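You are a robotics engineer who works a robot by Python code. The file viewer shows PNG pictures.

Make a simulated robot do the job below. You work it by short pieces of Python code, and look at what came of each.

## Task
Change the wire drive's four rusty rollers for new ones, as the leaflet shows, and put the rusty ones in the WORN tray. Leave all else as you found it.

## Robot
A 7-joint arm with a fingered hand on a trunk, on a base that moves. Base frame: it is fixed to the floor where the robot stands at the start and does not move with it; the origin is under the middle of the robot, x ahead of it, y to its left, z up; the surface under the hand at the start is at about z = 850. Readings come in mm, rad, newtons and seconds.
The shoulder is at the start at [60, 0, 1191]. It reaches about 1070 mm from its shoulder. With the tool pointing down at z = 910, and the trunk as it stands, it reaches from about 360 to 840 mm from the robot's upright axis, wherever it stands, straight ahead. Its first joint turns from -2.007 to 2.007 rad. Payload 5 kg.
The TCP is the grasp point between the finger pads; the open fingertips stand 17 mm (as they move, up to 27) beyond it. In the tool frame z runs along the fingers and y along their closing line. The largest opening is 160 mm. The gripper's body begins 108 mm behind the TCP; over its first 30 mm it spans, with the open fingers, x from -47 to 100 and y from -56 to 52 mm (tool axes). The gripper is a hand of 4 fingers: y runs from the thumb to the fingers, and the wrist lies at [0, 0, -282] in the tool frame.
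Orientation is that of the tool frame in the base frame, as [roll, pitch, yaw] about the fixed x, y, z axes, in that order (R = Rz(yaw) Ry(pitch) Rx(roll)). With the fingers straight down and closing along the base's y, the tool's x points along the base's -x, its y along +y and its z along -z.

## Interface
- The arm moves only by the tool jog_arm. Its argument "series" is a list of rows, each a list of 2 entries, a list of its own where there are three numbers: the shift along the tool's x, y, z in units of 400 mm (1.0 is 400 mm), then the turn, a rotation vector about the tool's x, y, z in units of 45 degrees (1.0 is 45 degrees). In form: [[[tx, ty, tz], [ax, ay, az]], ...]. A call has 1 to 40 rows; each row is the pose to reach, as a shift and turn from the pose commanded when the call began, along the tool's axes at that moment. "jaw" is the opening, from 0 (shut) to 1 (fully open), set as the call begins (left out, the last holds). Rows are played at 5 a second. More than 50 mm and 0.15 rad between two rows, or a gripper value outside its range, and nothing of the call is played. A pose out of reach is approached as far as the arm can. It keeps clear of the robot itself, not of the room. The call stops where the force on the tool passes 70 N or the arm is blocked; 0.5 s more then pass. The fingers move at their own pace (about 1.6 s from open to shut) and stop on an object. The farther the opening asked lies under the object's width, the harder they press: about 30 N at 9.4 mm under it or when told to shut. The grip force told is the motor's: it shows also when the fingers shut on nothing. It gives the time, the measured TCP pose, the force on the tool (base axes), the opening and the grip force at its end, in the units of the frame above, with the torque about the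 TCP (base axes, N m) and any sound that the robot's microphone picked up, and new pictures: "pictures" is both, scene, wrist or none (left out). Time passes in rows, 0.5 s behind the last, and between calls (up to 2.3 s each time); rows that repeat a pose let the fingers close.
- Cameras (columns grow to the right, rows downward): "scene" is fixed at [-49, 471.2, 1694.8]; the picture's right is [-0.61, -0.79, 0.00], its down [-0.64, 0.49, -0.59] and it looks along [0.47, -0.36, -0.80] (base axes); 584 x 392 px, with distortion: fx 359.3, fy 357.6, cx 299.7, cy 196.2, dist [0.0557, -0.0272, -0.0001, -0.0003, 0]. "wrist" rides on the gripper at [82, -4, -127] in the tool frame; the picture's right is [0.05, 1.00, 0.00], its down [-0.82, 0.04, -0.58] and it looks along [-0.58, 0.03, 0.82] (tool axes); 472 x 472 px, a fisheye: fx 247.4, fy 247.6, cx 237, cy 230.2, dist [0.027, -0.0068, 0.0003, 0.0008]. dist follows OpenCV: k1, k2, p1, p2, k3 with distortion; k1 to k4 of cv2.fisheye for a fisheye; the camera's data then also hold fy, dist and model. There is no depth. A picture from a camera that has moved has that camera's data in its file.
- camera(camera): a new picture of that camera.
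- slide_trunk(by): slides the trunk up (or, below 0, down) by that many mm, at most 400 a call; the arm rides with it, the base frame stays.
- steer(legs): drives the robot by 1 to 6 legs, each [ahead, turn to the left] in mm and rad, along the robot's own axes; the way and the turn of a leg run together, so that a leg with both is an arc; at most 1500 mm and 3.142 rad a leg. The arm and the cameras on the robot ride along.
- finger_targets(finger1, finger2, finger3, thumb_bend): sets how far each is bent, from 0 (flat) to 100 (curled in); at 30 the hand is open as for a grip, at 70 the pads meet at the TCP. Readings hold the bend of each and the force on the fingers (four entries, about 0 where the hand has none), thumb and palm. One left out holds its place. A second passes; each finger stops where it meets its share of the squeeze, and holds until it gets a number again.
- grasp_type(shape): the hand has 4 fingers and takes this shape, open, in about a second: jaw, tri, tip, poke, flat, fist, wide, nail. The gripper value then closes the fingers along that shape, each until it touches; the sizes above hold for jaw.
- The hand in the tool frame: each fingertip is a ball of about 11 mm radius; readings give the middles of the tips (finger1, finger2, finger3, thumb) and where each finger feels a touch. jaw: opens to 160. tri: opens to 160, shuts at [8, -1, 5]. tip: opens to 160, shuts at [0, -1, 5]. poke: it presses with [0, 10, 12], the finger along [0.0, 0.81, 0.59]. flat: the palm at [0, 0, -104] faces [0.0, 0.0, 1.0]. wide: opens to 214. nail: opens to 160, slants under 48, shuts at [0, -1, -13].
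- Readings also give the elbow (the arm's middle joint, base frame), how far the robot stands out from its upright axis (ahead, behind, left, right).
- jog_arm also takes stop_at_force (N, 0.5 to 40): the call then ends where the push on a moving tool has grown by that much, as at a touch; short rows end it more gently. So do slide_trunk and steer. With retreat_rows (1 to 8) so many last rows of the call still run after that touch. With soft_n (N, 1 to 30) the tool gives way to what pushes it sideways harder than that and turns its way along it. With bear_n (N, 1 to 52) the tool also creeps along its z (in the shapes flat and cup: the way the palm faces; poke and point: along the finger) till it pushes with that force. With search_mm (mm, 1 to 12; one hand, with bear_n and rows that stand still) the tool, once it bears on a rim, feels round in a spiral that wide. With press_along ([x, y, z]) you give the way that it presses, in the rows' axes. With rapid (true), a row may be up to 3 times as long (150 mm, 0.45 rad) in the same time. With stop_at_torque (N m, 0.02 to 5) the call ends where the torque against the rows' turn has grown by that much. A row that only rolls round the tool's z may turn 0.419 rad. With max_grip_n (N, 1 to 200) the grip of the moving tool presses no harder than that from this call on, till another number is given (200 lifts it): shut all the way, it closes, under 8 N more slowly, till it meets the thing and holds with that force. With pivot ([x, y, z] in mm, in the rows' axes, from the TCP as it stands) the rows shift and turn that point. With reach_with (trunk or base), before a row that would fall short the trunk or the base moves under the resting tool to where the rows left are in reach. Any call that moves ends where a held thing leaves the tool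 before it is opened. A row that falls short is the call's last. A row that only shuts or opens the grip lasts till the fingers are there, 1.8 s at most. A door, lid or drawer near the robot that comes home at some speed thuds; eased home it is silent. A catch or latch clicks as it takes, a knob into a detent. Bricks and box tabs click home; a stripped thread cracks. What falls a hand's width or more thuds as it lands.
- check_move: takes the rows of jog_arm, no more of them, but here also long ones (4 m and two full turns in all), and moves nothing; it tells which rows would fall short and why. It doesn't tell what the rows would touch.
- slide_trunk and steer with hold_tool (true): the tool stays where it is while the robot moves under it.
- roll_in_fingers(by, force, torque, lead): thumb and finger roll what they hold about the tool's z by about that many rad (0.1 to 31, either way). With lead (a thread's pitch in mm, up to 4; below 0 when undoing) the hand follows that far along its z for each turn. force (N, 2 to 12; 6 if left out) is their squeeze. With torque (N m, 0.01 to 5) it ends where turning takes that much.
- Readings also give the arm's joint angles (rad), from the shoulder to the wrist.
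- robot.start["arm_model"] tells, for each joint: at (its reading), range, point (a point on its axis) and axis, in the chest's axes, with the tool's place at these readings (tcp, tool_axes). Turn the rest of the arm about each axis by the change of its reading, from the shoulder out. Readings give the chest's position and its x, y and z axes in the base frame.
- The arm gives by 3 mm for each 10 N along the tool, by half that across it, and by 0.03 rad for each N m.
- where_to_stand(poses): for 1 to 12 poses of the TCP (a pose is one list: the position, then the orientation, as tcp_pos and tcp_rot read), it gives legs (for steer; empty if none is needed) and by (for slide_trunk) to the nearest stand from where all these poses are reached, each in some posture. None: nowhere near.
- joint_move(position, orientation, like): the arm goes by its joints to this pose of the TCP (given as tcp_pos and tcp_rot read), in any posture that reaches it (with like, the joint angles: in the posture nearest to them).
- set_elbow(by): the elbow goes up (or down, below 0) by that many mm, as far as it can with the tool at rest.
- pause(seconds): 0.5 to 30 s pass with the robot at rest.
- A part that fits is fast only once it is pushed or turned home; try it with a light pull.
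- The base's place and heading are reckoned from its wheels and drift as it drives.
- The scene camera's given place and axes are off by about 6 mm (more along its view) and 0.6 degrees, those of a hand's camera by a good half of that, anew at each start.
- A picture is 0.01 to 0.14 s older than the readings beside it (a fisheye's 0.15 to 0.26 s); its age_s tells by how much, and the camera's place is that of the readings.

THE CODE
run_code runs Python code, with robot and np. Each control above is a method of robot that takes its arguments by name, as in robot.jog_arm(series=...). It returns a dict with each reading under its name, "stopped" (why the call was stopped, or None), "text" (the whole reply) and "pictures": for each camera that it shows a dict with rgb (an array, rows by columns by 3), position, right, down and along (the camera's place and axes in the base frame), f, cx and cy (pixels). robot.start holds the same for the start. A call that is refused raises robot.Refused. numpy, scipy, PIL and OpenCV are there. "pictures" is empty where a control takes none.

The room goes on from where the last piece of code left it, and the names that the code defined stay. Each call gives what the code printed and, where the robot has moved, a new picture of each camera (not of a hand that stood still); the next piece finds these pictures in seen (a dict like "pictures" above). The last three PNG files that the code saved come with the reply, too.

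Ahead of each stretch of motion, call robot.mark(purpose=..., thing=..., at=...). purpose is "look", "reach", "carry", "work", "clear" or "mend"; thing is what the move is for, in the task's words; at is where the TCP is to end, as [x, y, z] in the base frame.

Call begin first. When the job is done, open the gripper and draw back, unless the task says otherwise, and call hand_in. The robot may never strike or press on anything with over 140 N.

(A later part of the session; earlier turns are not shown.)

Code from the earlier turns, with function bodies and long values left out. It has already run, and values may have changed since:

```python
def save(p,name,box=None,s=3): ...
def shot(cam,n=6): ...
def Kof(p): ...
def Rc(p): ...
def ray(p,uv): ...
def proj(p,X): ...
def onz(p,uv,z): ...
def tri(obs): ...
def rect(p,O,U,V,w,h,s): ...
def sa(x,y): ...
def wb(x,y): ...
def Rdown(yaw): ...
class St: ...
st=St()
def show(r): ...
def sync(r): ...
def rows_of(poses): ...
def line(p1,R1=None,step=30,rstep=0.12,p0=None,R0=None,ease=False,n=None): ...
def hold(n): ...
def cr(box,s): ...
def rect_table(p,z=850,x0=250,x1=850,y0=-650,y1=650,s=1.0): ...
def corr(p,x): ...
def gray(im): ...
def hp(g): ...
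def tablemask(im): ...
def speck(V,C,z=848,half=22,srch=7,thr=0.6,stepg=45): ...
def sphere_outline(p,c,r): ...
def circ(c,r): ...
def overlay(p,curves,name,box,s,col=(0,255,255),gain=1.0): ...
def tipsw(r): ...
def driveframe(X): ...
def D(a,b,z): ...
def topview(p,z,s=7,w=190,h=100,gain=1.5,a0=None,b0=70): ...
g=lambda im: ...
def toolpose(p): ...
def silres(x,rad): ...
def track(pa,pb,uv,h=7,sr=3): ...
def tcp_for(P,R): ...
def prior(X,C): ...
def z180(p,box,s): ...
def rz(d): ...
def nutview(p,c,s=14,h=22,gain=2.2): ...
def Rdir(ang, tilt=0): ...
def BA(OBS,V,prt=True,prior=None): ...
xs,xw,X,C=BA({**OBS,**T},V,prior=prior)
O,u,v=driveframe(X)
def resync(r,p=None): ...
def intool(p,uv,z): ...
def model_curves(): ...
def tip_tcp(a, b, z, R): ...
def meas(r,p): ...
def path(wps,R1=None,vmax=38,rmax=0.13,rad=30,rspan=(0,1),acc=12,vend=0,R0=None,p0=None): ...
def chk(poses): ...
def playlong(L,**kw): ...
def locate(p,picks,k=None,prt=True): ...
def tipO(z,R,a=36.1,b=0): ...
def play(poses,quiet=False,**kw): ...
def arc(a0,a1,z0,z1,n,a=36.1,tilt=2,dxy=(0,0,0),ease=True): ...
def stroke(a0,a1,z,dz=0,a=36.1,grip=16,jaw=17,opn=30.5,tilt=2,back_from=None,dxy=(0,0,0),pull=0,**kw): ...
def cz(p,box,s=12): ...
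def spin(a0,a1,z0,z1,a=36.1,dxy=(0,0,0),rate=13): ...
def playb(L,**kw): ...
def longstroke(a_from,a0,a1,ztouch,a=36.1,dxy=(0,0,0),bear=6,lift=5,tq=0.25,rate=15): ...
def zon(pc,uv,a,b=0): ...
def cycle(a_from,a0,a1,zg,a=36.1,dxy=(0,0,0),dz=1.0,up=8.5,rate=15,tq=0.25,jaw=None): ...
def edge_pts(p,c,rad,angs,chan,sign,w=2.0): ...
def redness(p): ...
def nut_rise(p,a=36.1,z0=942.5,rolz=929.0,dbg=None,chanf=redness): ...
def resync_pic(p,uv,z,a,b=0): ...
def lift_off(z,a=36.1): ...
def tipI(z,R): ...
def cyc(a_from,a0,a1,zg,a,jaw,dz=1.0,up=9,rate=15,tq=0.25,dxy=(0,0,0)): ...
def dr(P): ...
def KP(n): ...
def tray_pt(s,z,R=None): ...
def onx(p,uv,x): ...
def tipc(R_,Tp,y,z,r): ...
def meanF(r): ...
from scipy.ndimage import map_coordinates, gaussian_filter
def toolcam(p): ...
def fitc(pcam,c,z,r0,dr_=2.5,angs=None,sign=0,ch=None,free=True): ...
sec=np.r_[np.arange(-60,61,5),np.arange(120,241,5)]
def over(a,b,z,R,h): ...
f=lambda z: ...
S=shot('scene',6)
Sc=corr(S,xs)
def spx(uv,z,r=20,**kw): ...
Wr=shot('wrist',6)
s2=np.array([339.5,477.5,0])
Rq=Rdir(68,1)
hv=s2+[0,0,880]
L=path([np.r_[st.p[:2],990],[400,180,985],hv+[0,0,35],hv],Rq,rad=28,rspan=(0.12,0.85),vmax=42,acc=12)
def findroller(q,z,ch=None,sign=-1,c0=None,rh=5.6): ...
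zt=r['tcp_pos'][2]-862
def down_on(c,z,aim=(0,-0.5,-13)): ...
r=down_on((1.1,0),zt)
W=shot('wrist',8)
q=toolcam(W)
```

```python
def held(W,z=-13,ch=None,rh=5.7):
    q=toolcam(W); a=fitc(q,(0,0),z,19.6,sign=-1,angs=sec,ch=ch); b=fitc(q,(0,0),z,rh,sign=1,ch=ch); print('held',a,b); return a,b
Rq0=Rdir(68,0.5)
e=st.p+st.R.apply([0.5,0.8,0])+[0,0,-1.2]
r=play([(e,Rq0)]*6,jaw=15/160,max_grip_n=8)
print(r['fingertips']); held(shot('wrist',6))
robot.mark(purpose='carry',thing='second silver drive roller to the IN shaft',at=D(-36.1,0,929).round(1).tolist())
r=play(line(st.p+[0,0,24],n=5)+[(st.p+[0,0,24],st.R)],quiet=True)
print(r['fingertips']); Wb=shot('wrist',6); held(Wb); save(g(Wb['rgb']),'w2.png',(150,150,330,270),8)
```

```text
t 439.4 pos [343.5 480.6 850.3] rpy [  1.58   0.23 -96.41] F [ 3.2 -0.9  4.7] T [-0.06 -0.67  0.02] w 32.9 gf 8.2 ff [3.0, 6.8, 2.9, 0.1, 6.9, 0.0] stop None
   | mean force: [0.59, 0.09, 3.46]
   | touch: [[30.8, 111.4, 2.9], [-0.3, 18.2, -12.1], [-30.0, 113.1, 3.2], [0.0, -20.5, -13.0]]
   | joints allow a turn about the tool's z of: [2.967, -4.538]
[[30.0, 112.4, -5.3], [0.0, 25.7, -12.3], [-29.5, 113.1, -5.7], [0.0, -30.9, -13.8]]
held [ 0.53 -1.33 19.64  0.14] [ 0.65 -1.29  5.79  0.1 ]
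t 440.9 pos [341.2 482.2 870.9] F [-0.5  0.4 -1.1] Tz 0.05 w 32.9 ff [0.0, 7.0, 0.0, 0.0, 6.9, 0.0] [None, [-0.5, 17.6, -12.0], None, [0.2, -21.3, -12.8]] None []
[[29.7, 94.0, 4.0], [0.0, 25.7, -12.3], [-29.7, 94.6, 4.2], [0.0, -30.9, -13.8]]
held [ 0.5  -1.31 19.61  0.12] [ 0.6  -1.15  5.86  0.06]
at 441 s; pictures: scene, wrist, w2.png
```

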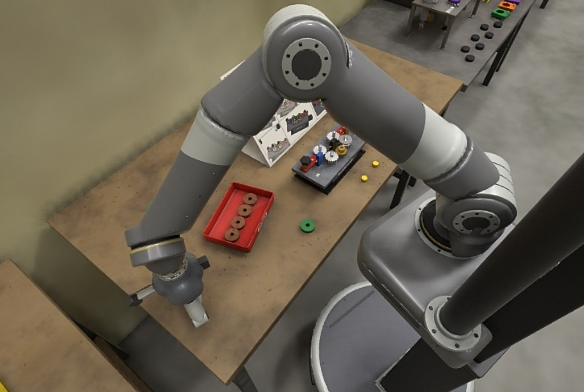

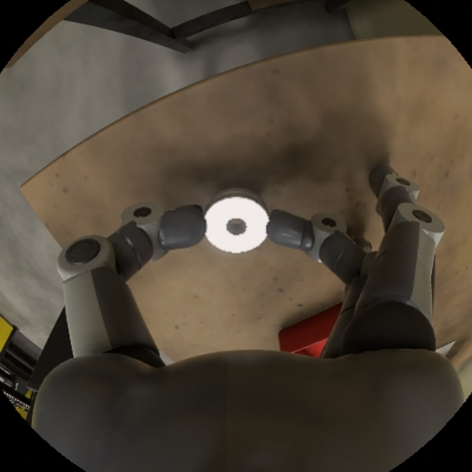

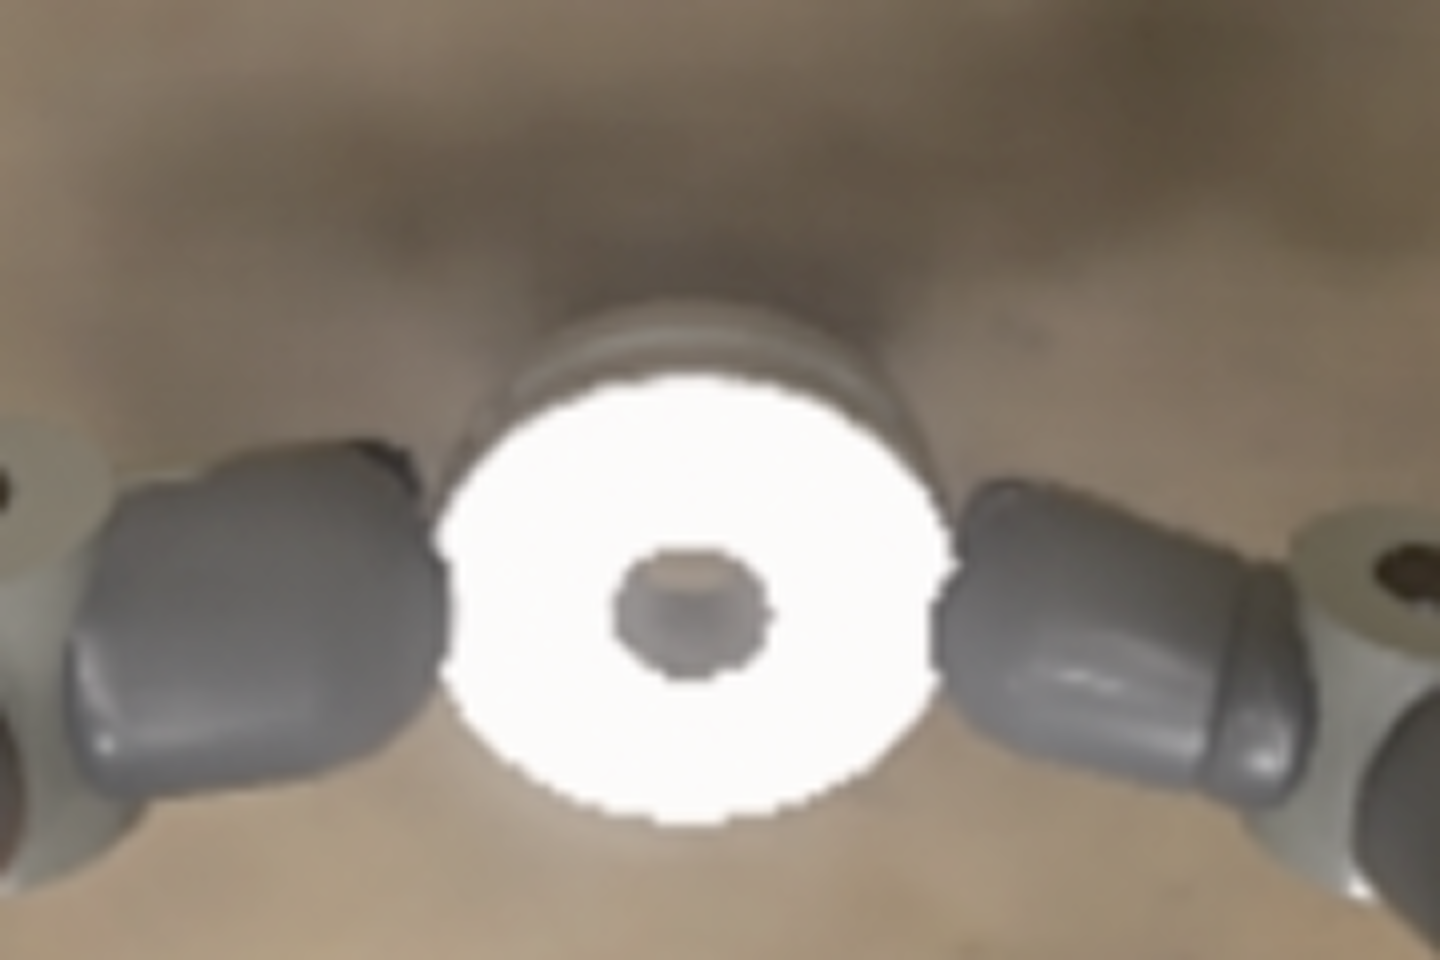

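```python
Rs=Rdir(68,1.0); hole=np.array([0.3,-1.25,-12.6])
hv=over(-36.1,0,958,Rs,hole+[0,0,6])
L=path([st.p+[0,0,50],[420,150,986],hv+[0,0,28],hv],Rs,rad=28,vmax=34,acc=9)
print(len(L))
r=play(L+[L[-1]]*2)
W=shot('wrist',10); save(g(W['rgb']),'w2.png',(110,70,370,310),5); held(W,-12.6)
```

```text
21
t 445.8 pos [456.7 -36.  955.8] rpy [  0.95   0.29 -96.41] F [ 1.3 -0.7 -0.3] T [-0.01  0.01  0.01] w 33.0 gf 8.1 ff [0.0, 6.7, 0.0, 0.0, 6.7, 0.0] stop None
   | mean force: [0.28, -0.07, -1.26]
   | touch: [-, [0.6, 18.4, -11.6], -, [-0.2, -19.3, -12.4]]
   | joints allow a turn about the tool's z of: [5.061, -3.665]
held [ 0.21 -1.23 19.73  0.16] [ 0.35 -1.09  5.88  0.11]
at 446 s; pictures: scene, wrist, w2.png
```

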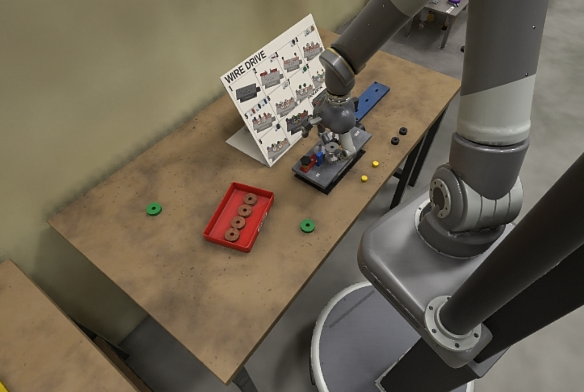

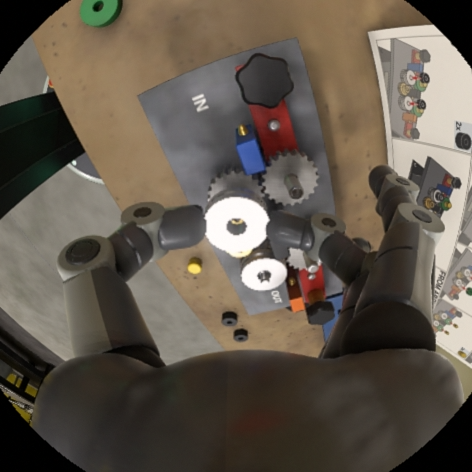

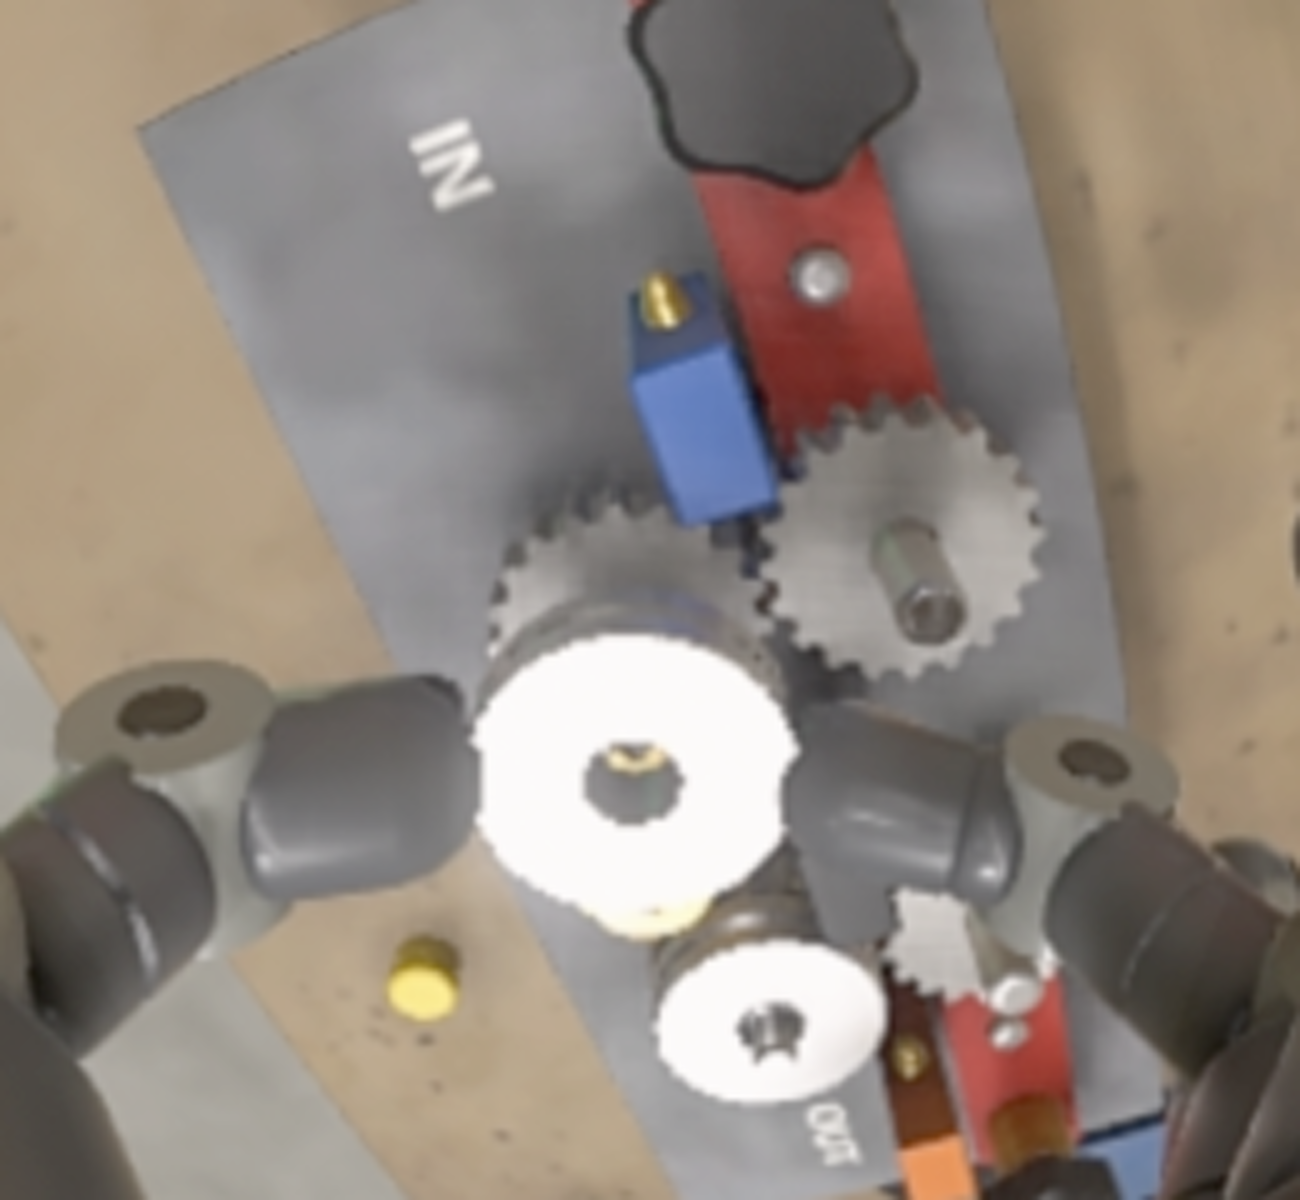

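```python
k=cr((110,70),5)
T,R,pc=locate(W,{'pinI':(933,615),'pinO':(1013,996),'IN':(451,166),(-80,14.5,954):(631,376),(-80,26.3,954):(728,343),(-60,14.5,954):(685,526),(36.1,0,940):(771,1029)},k)
hole=np.array([0.3,-1.15,-12.6])
print('bore at',dr(T+R.apply(hole+[0,0,12])))
if np.linalg.norm(T-st.p)<5:
    st.p=T.copy(); st.R=R
    f=lambda z:over(-36.1,-0.2,z,Rs,hole+[0,0,6])
    L=line(f(953.5),Rs,n=2)+line(f(941.5),p0=f(953.5),R0=Rs,n=6)
    r=play(L+[L[-1]]*2,stop_at_force=2.5)
    W=shot('wrist',10); save(g(W['rgb']),'w2.png',(110,70,370,310),5); held(W,-12.6)
```

```text
res [[0.1, 0.6], [0.3, 0.0], [0.2, 0.1], [-0.7, -0.4], [0.3, -0.4], [-0.2, 0.8], [0.1, -0.9]] 
tool [455.79 -37.77 956.43] drive uv [-37.1    1.37] pic [456.08 -36.18 955.38] true-cmd [-0.27  1.78 -1.57] rpy [  1.13   0.37 -96.06]
bore at [-37.8    0.4  957.01]
t 448.0 pos [457.3 -39.4 940.3] rpy [  0.95   0.23 -96.69] F [-0.4  0.8 -0.7] T [0.05 0.03 0.  ] w 33.0 gf 8.0 ff [0.1, 6.7, 0.1, 0.0, 6.6, 0.0] stop None
   | mean force: [0.07, -0.04, -1.02]
   | touch: [-, [-0.3, 17.5, -11.9], -, [-0.2, -19.4, -13.2]]
   | joints allow a turn about the tool's z of: [4.887, -3.665]
held [ 0.23 -1.27 19.73  0.13] [ 0.33 -1.1   5.82  0.11]
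at 448 s; pictures: scene, wrist, w2.png
```

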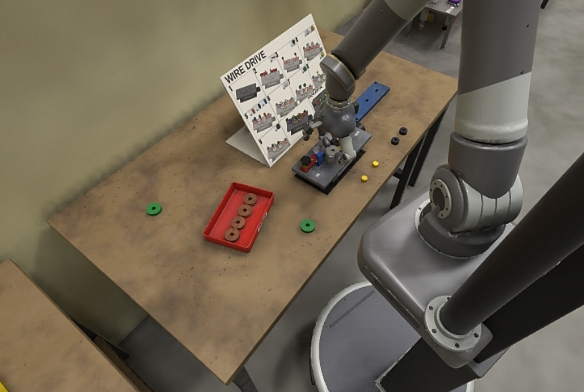

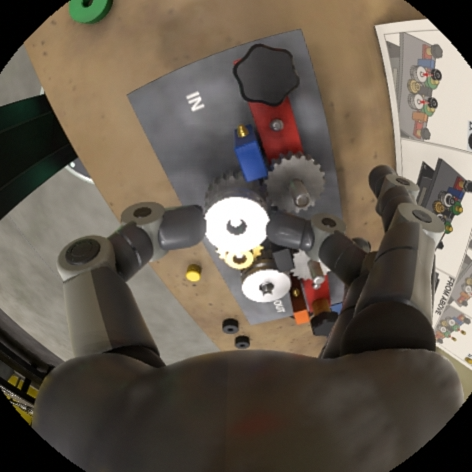

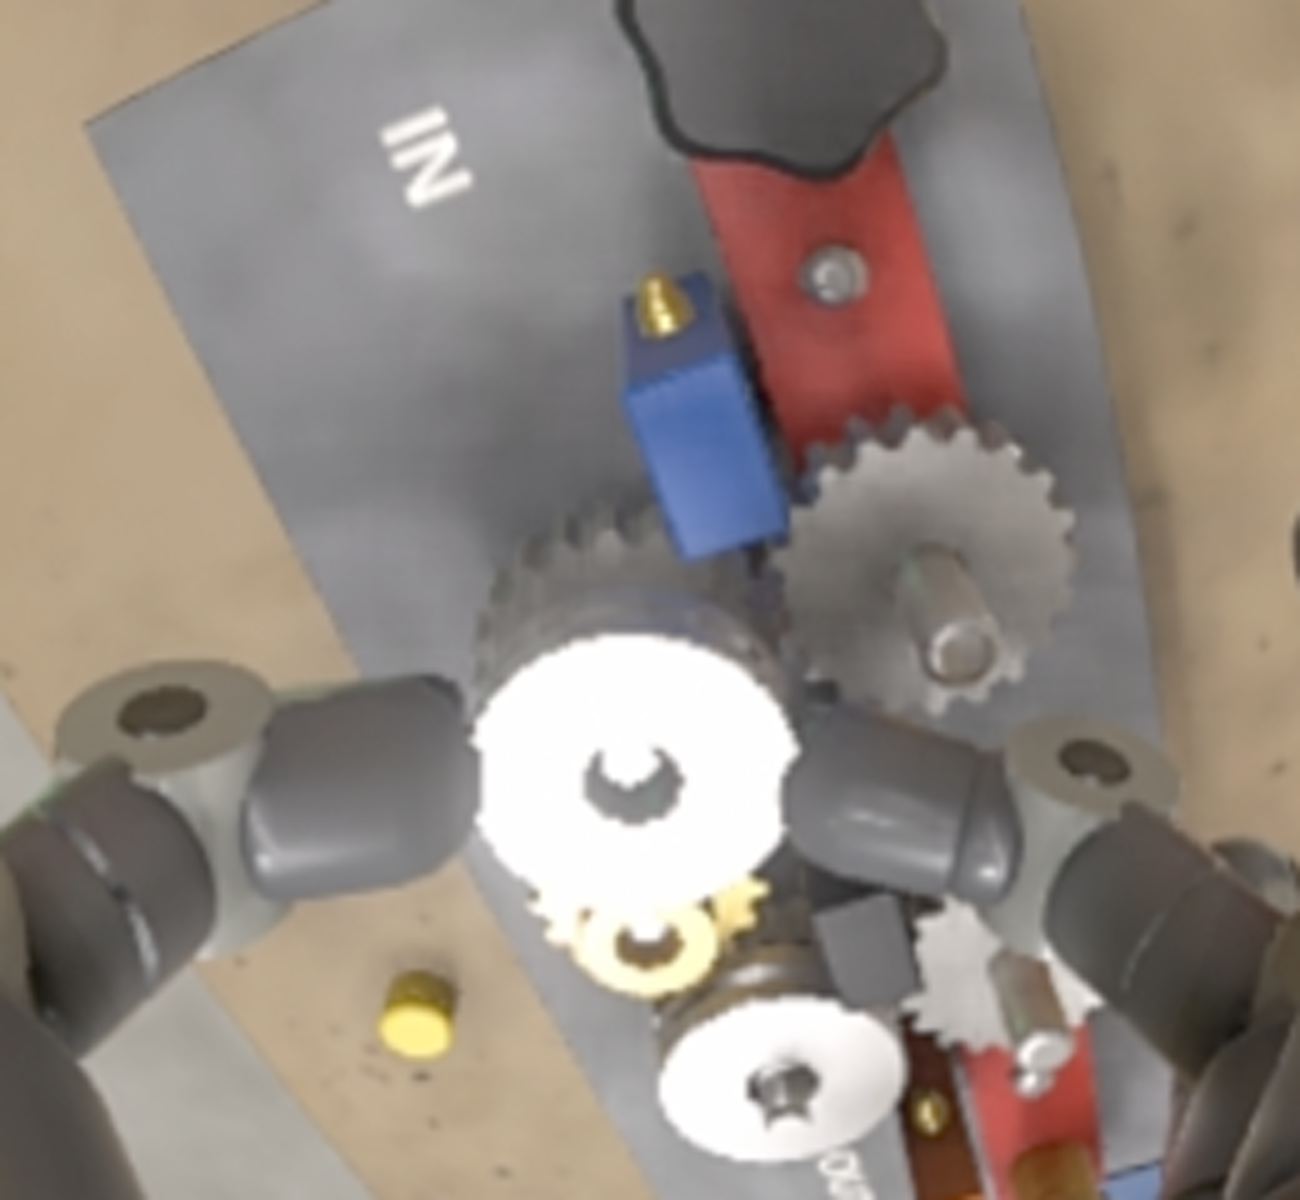

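```python
k=cr((110,70),5)
T,R,pc=locate(W,{'pinI':(962,651),'pinO':(1041,1050),'IN':(426,158),(-80,14.5,954):(624,397),(-80,26.3,954):(732,356),(-60,14.5,954):(686,562),(36.1,0,940):(783,1086),'shI':(627,760),'hub':(648,945)},k)
b=dr(T+R.apply(hole+[0,0,12])); tp_=dr(onz(pc,np.array(k(627,760)),949.3)); print('bore',b,'tip',tp_)
d=np.clip([(-36.1+tp_[0])/2-b[0],tp_[1]/2-b[1]],-1.2,1.2); e=st.p+d[0]*u+d[1]*v; print(d)
L=line(e+[0,0,-2],n=1)+line(e+[0,0,-15.5],p0=e+[0,0,-2],n=8)
r=play(L+[L[-1]]*2,stop_at_force=3)
print(st.p)
W=shot('wrist',10); save(g(W['rgb']),'w2.png',(130,110,370,330),5); save(W['rgb'],'w3.png',(190,180,290,270),12)
```

```text
res [[-0.2, 1.2], [0.3, 0.5], [-0.1, 0.5], [-0.9, -1.0], [0.5, -0.5], [-0.2, 0.7], [-0.1, -0.8], [0.8, 0.0], [0.3, -0.9]] 
tool [456.17 -40.51 940.33] drive uv [-34.36   1.  ] pic [455.79 -38.86 940.22] true-cmd [ 0.4  -0.92 -1.17] rpy [  1.24   0.2  -96.53]
bore [-35.07   0.04 940.91] tip [-36.28  -0.41 949.3 ]
[-1.12 -0.24]
t 450.4 pos [456.5 -38.2 927.9] rpy [  1.07   0.17 -96.81] F [-0.9  0.5 -0.7] T [-0.03 -0.02  0.  ] w 32.4 gf 8.4 ff [0.0, 6.3, 0.1, 0.1, 7.0, 0.0] stop stopped in row 9: the force on the tool changed by as much as was asked; the commanded pose now lies on the row's line, as far along as the tool got
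   | touch: [-, [0.1, 18.2, -11.2], -, [0.0, -19.3, -13.1]]
   | joints allow a turn about the tool's z of: [4.887, -3.665]
   | stopped in row 9: the force on the tool changed by as much as was asked; the commanded pose now lies on the row's line, as far along as the tool got
[455.23 -38.58 927.86]
at 450 s; pictures: scene, wrist, w2.png, w3.png
```

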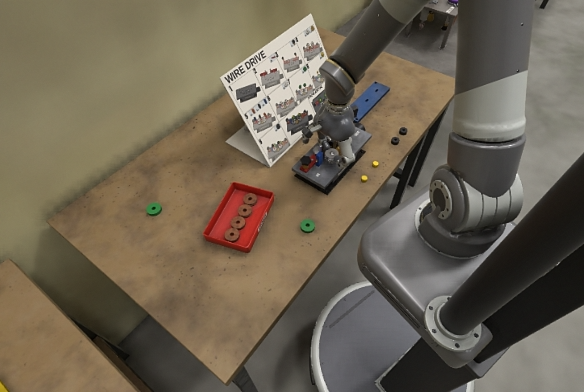

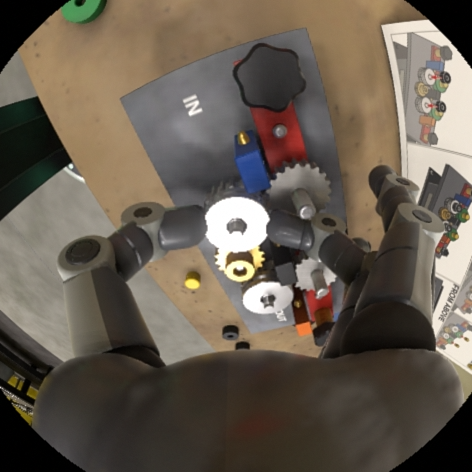

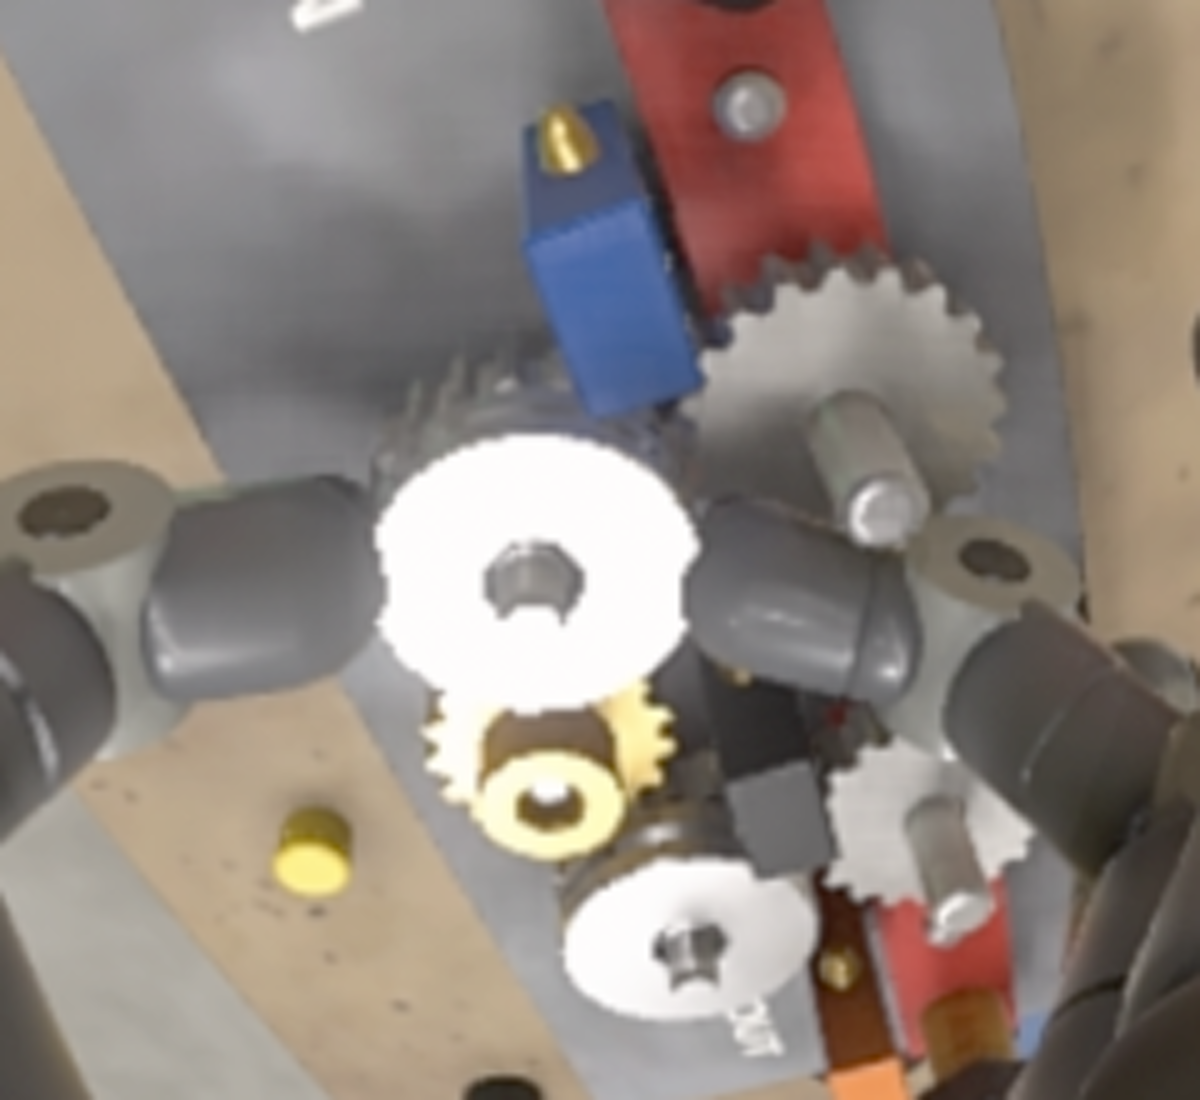

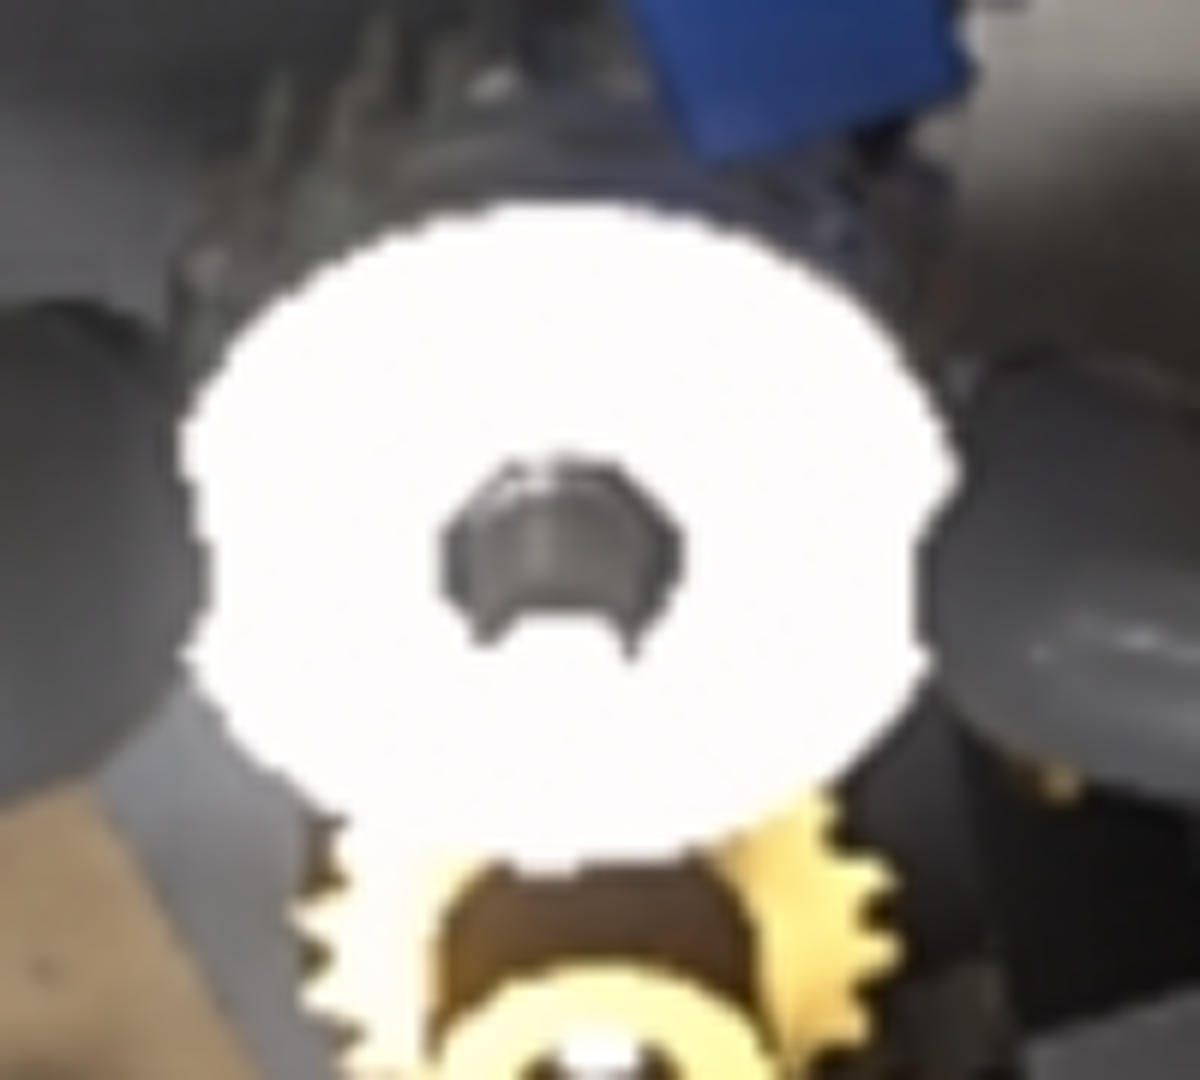

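```python
robot.mark(purpose='clear',thing='second silver drive roller on the IN shaft',at=(st.p+[0,0,50]).round(1).tolist())
r=play(hold(2)+line(st.p+[0,0,2],n=1),jaw=43.5/160,quiet=True)
for px in[(48,221),(100,178),(160,137),(227,384),(462,80)]:
    P=onz(Sc,np.array(px,float),850); print(px,P,dr(P))
g1=np.array([345,137,0.]); Rq=Rdir(180,0.7)
hv=g1+[0,0,880]
L=path([np.r_[st.p[:2],985],hv+[0,0,100],hv],Rq,rad=35,rspan=(0.15,0.8),vmax=34,acc=11,rmax=0.14)
print(len(L)); chk(L+line(g1+[0,0,846],p0=hv,R0=Rq,n=1))
```

```text
t 452.3 pos [455.  -38.3 930.1] F [0.2 0.2 0.7] Tz -0.01 w 42.9 ff [0.0, 0.1, 0.1, 0.0, 0.1, 0.0] None None []
(48, 221) [791.55 682.98 850.  ] [-642.16  517.23  850.  ]
(100, 178) [858.07 519.35 850.  ] [-466.72  537.69  850.  ]
(160, 137) [913.78 303.33 850.  ] [-243.66  533.75  850.  ]
(227, 384) [144.94 507.49 850.  ] [-645.52 -152.77  850.  ]
(462, 80) [ 500.13 -738.55  850.  ] [ 650.12 -142.84  850.  ]
21
check: every row is in reach
fingertips at the last pose, as now bent (base frame): [[290.0, 230.0, 848.0], [338.0, 169.0, 858.0], [348.0, 247.0, 847.0], [356.0, 104.0, 860.0]]
at 452 s; pictures: scene, wrist
```

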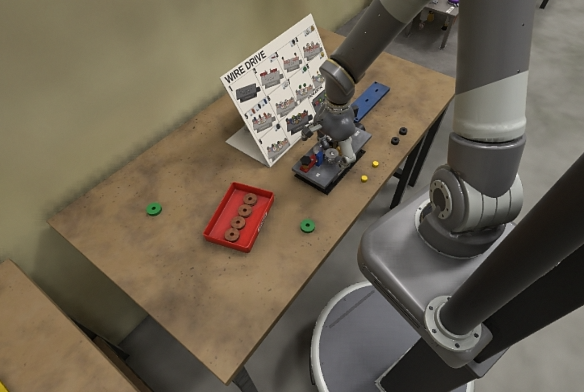

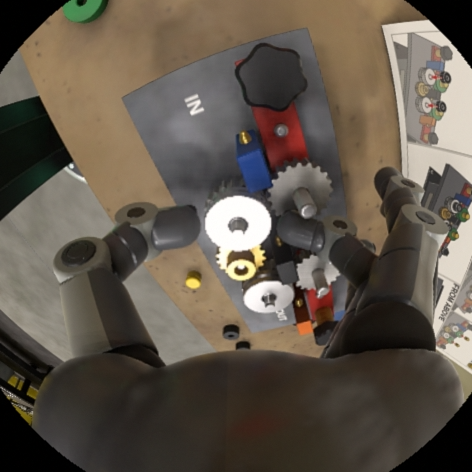

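```python
robot.mark(purpose='reach',thing='new green pressure roller',at=(g1+[0,0,849]).tolist())
r=play(L+[L[-1]]*2,jaw=47.5/160)
W=shot('wrist',8); save(g(W['rgb']),'w.png',None,2)
q=toolcam(W); zt=r['tcp_pos'][2]-862; GCH=(-1,1.5,-0.5)
res=findroller(q,zt,ch=GCH,rh=5); print(zt,res)
for z in(zt-2,zt,zt+2): print(z,fitc(q,res[0],z,19.7,ch=GCH,sign=-1,angs=np.arange(70,291,5)),fitc(q,res[0],z,5,sign=1))
save(g(W['rgb']),'w2.png',(190,155,290,240),10)
```

```text
t 457.0 pos [346.9 137.  880.5] rpy [ 0.49  0.11 15.27] F [-0.4  0.2  0.3] T [ 0.03 -0.02  0.  ] w 47.7 gf 0.1 ff [0.0, 0.1, 0.1, 0.0, 0.0, 0.1] stop None
   | mean force: [0.06, -0.31, 0.15]
   | joints allow a turn about the tool's z of: [5.934, -2.443]
18.5 ((np.float64(3.0), np.float64(-1.0)), array([ 2.58, -0.53, 19.87,  0.17]), array([ 2.28, -0.65,  5.48,  0.21]))
16.5 [ 3.57 -0.54 19.56  0.15] [ 3.45 -0.58  5.45  0.24]
18.5 [ 2.48 -0.49 19.8   0.19] [ 2.39 -0.54  5.52  0.22]
20.5 [ 1.43 -0.45 20.08  0.18] [ 1.32 -0.51  5.6   0.22]
at 457 s; pictures: scene, wrist, w.png, w2.png
```

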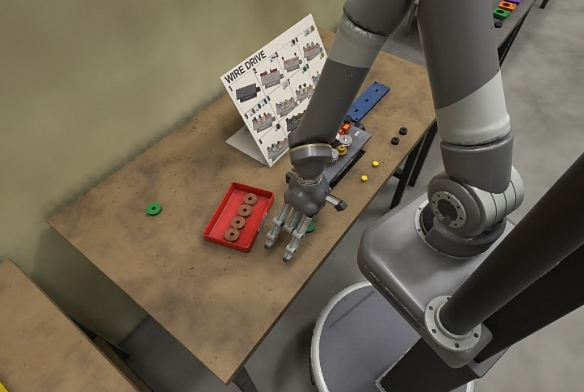

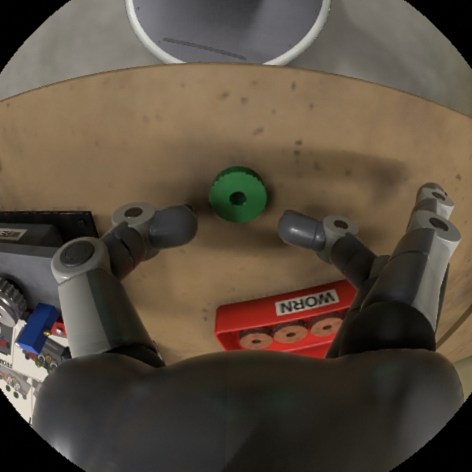

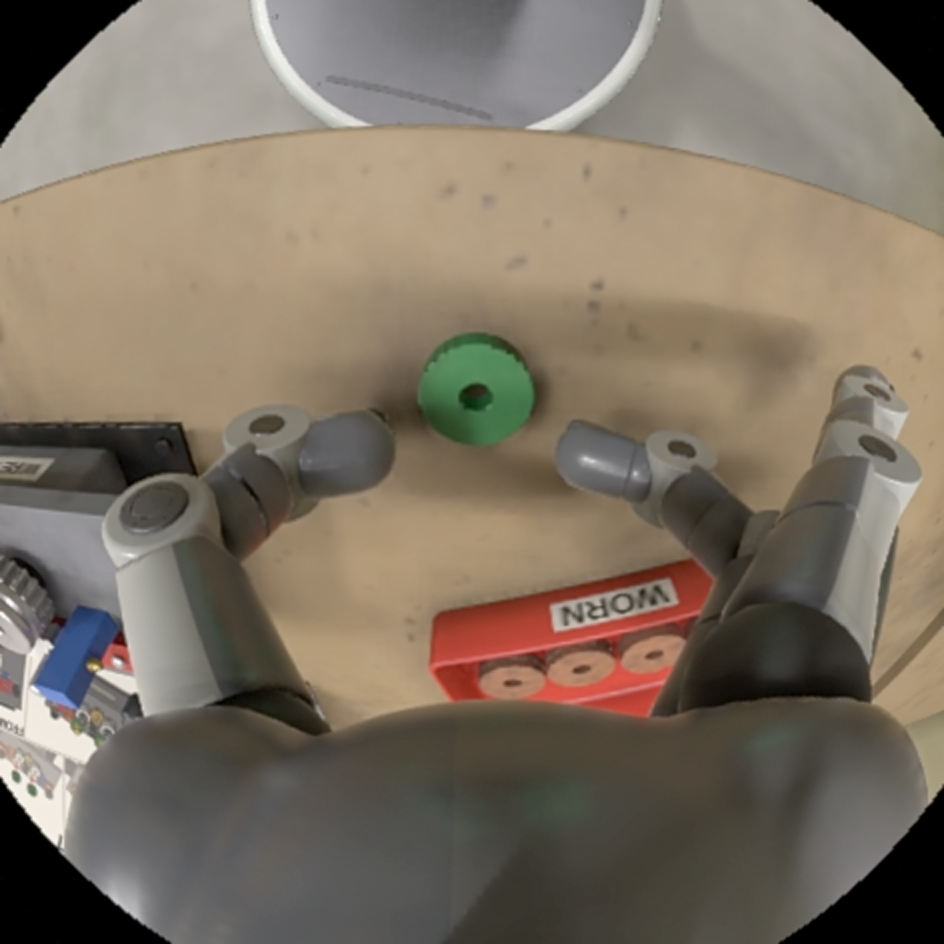

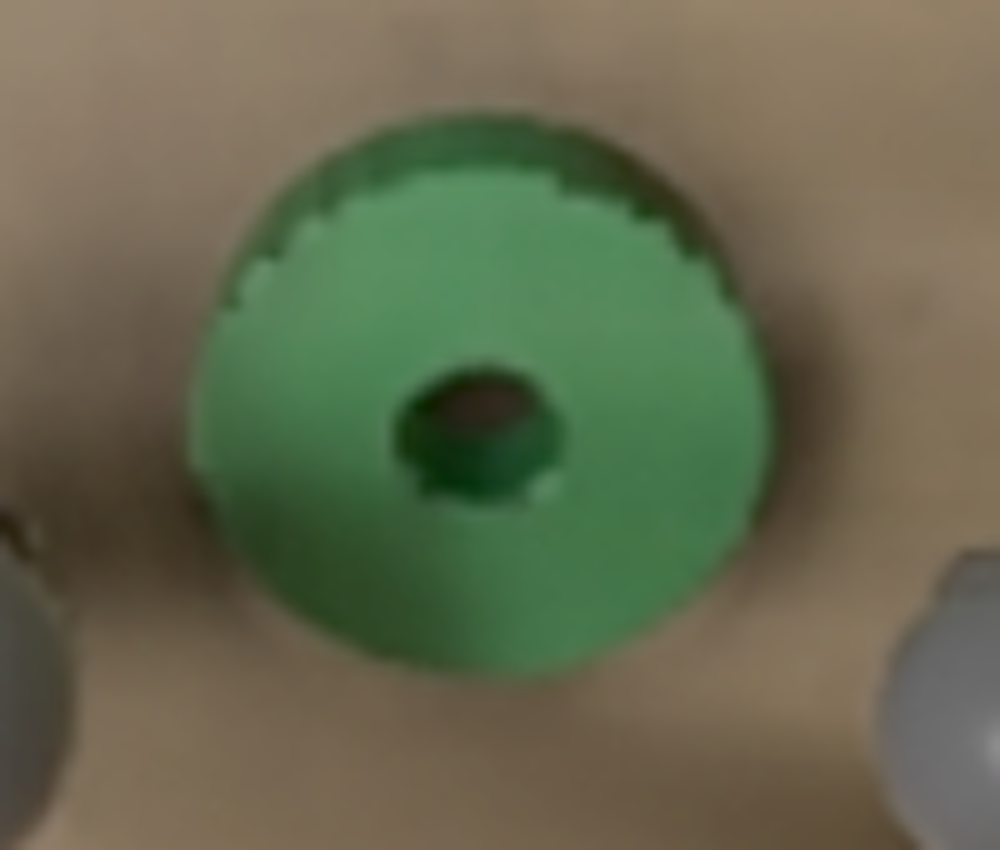

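```python
def heldg(W,z=-12.6):
    q=toolcam(W); a=fitc(q,(0,0),z,19.8,sign=-1,angs=np.r_[np.arange(-55,56,5)]); a2=fitc(q,(0,0),z,19.9,sign=-1,ch=GCH,angs=np.r_[np.arange(120,241,5)],free=False)
    b=fitc(q,(0,0),z,5.6,sign=1,dr_=1.8); print('held near',a,'far',a2,'hole',b); return b
r=down_on((2.3,-0.5),zt,aim=(0,-0.3,-13))
W=shot('wrist',8); q=toolcam(W)
c=fitc(q,(0,0),-12.6,19.9,sign=-1,ch=GCH,angs=np.arange(75,286,5)); print(c,fitc(q,(0,0),-12.6,5.6,sign=1,dr_=1.8))
if r['stopped'] and r['tcp_pos'][2]<852 and np.linalg.norm(c[:2])<2:
    e=st.p+st.R.apply([c[0],np.clip(c[1]+0.3,-1,1),0])+[0,0,-1.2]
    r=play([(e,Rdir(180,0.6))]*6,jaw=15/160,max_grip_n=8)
    print(r['fingertips']); heldg(shot('wrist',6))
    robot.mark(purpose='carry',thing='new green pressure roller to the IN pin',at=D(-36,40.8,940).round(1).tolist())
    r=play(line(st.p+[0,0,24],n=5)+[(st.p+[0,0,24],st.R)],quiet=True)
    print(r['fingertips']); Wb=shot('wrist',6); heldg(Wb); save(g(Wb['rgb']),'w2.png',(150,150,330,270),8)
```

```text
t 458.1 pos [343.1 137.3 857.7] F [0.6 0.4 0.6] Tz -0.01 w 47.7 ff [0.0, 0.0, 0.0, 0.0, 0.1, 0.0] None None []
t 460.0 pos [344.2 137.4 849.1] rpy [ 0.49  0.   15.27] F [0.3 0.  1.6] T [-0.02 -0.01 -0.01] w 48.3 gf 0.1 ff [0.0, 0.5, 0.1, 0.0, 0.6, 0.0] stop stopped in row 7: the force on the tool changed by as much as was asked; the commanded pose now lies on the row's line, as far along as the tool got
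   | touch: [-, [-0.7, 28.7, -1.7], -, [-1.6, -36.5, -1.2]]
   | joints allow a turn about the tool's z of: [5.934, -2.618]
   | stopped in row 7: the force on the tool changed by as much as was asked; the commanded pose now lies on the row's line, as far along as the tool got
[ 0.36  0.39 19.82  0.09] [0.12 0.05 5.52 0.22]
t 461.4 pos [343.  138.9 848.6] rpy [ 1.29 -0.11 15.27] F [-0.6  2.2  6.1] T [0.54 0.15 0.04] w 33.7 gf 8.1 ff [2.9, 6.1, 2.9, 0.0, 7.8, 0.0] stop None
   | mean force: [-0.18, 0.61, 4.46]
   | touch: [[30.0, 115.4, 1.6], [-0.4, 18.1, -11.9], [-29.7, 116.2, 1.6], [0.0, -23.2, -11.2]]
   | joints allow a turn about the tool's z of: [5.934, -2.618]
[[29.4, 116.5, -6.6], [0.7, 27.4, -11.6], [-29.9, 115.8, -7.1], [-0.5, -31.1, -15.1]]
held near [ 0.73 -1.37 18.95  0.11] far [ 0.17 -1.07 19.9   0.18] hole [-0.13 -1.15  5.5   0.21]
t 462.8 pos [342.5 138.8 874.2] F [ 0.4 -1.  -1. ] Tz -0.02 w 33.1 ff [0.0, 6.6, 0.0, 0.1, 6.6, 0.1] [None, [-0.2, 18.5, -12.3], None, [-1.1, -19.8, -12.9]] None []
[[29.4, 108.1, -1.0], [0.7, 27.4, -11.6], [-30.4, 100.3, 3.1], [-0.3, -29.9, -14.4]]
held near [ 0.83 -1.14 19.11  0.16] far [ 0.85 -0.69 19.9   0.08] hole [ 0.29 -1.14  5.5   0.18]
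at 463 s; pictures: scene, wrist, w2.png
```

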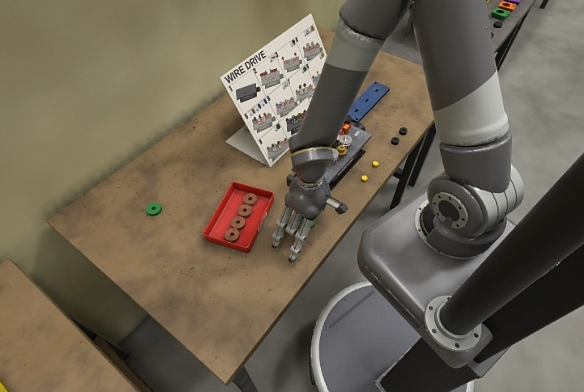

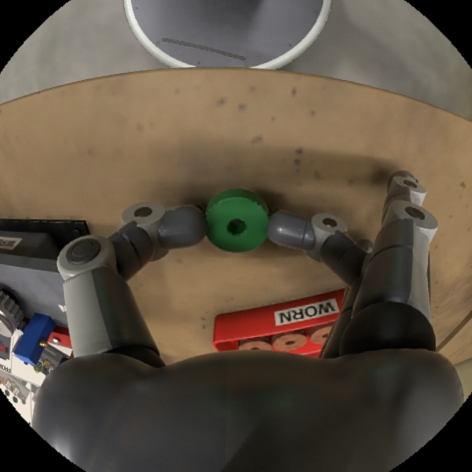

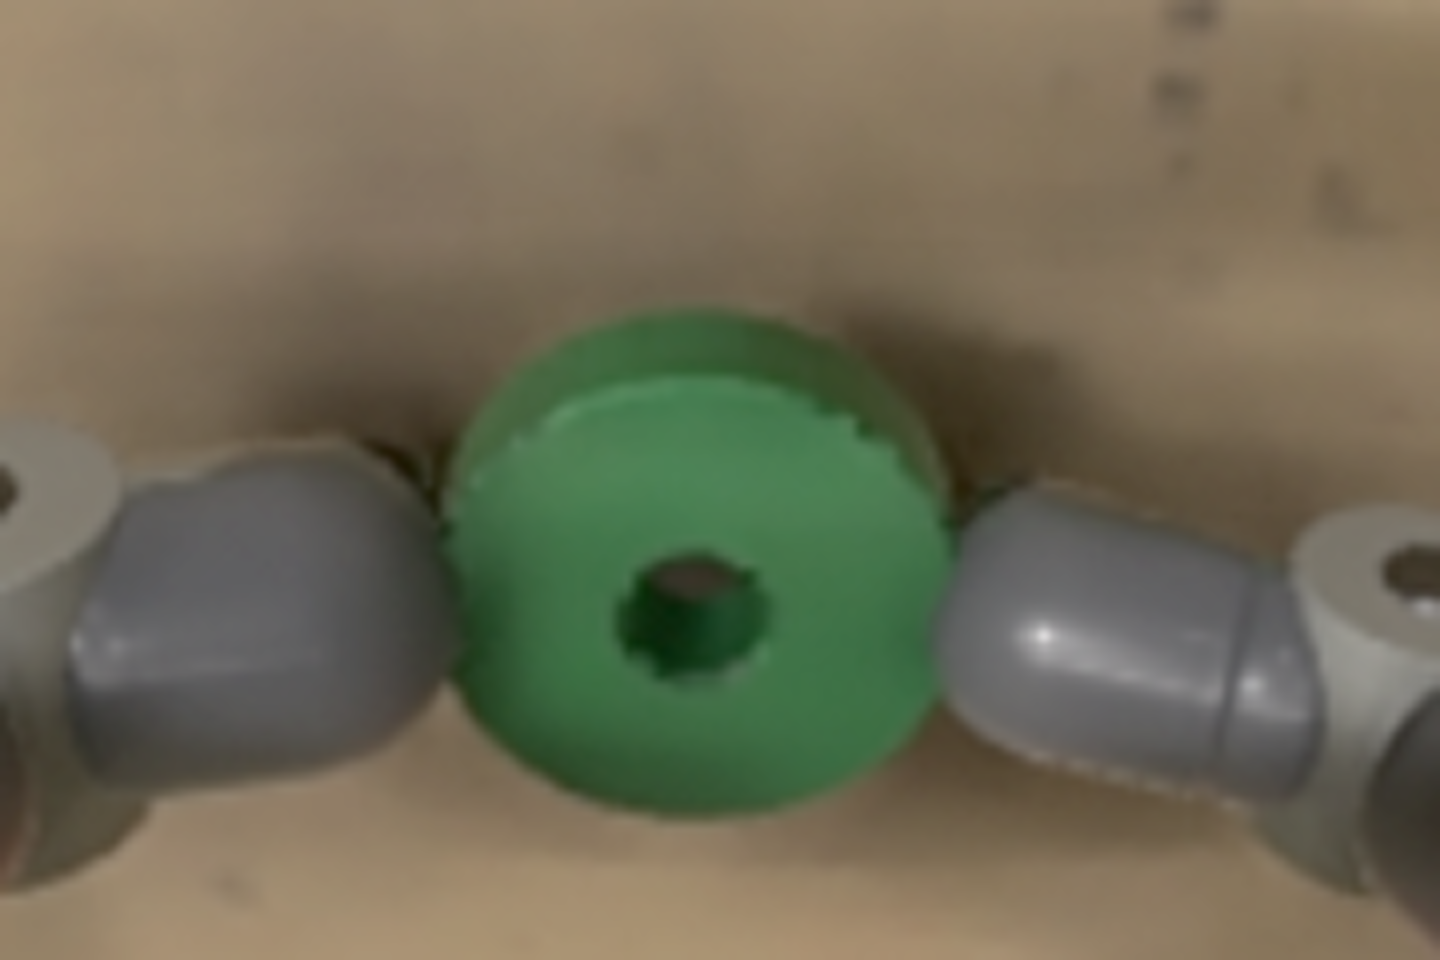

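```python
Rs=Rdir(180,1.2); hole=np.array([0.2,-1.1,-12.4])
hv=over(-36,40.8,958,Rs,hole+[0,0,6])
L=path([np.r_[st.p[:2],985],hv+[0,0,27],hv],Rs,rad=30,vmax=32,acc=10)
r=play(L+[L[-1]]*2)
W=shot('wrist',10); save(g(W['rgb']),'w2.png',(90,80,380,290),5); heldg(W)
```

```text
t 466.1 pos [493.2 -26.2 958.2] rpy [ 0.78  0.11 15.27] F [ 0.5  0.1 -0.9] T [0.   0.01 0.02] w 33.0 gf 8.1 ff [0.0, 6.5, 0.0, 0.0, 6.4, 0.0] stop None
   | mean force: [0.67, 0.0, -1.19]
   | touch: [-, [0.6, 18.1, -12.1], -, [-1.3, -20.3, -13.2]]
   | joints allow a turn about the tool's z of: [6.283, -1.571]
held near [-0.01 -0.73 19.66  0.15] far [ 0.58 -0.78 19.9   0.13] hole [ 0.38 -0.94  5.53  0.29]
at 466 s; pictures: scene, wrist, w2.png
```

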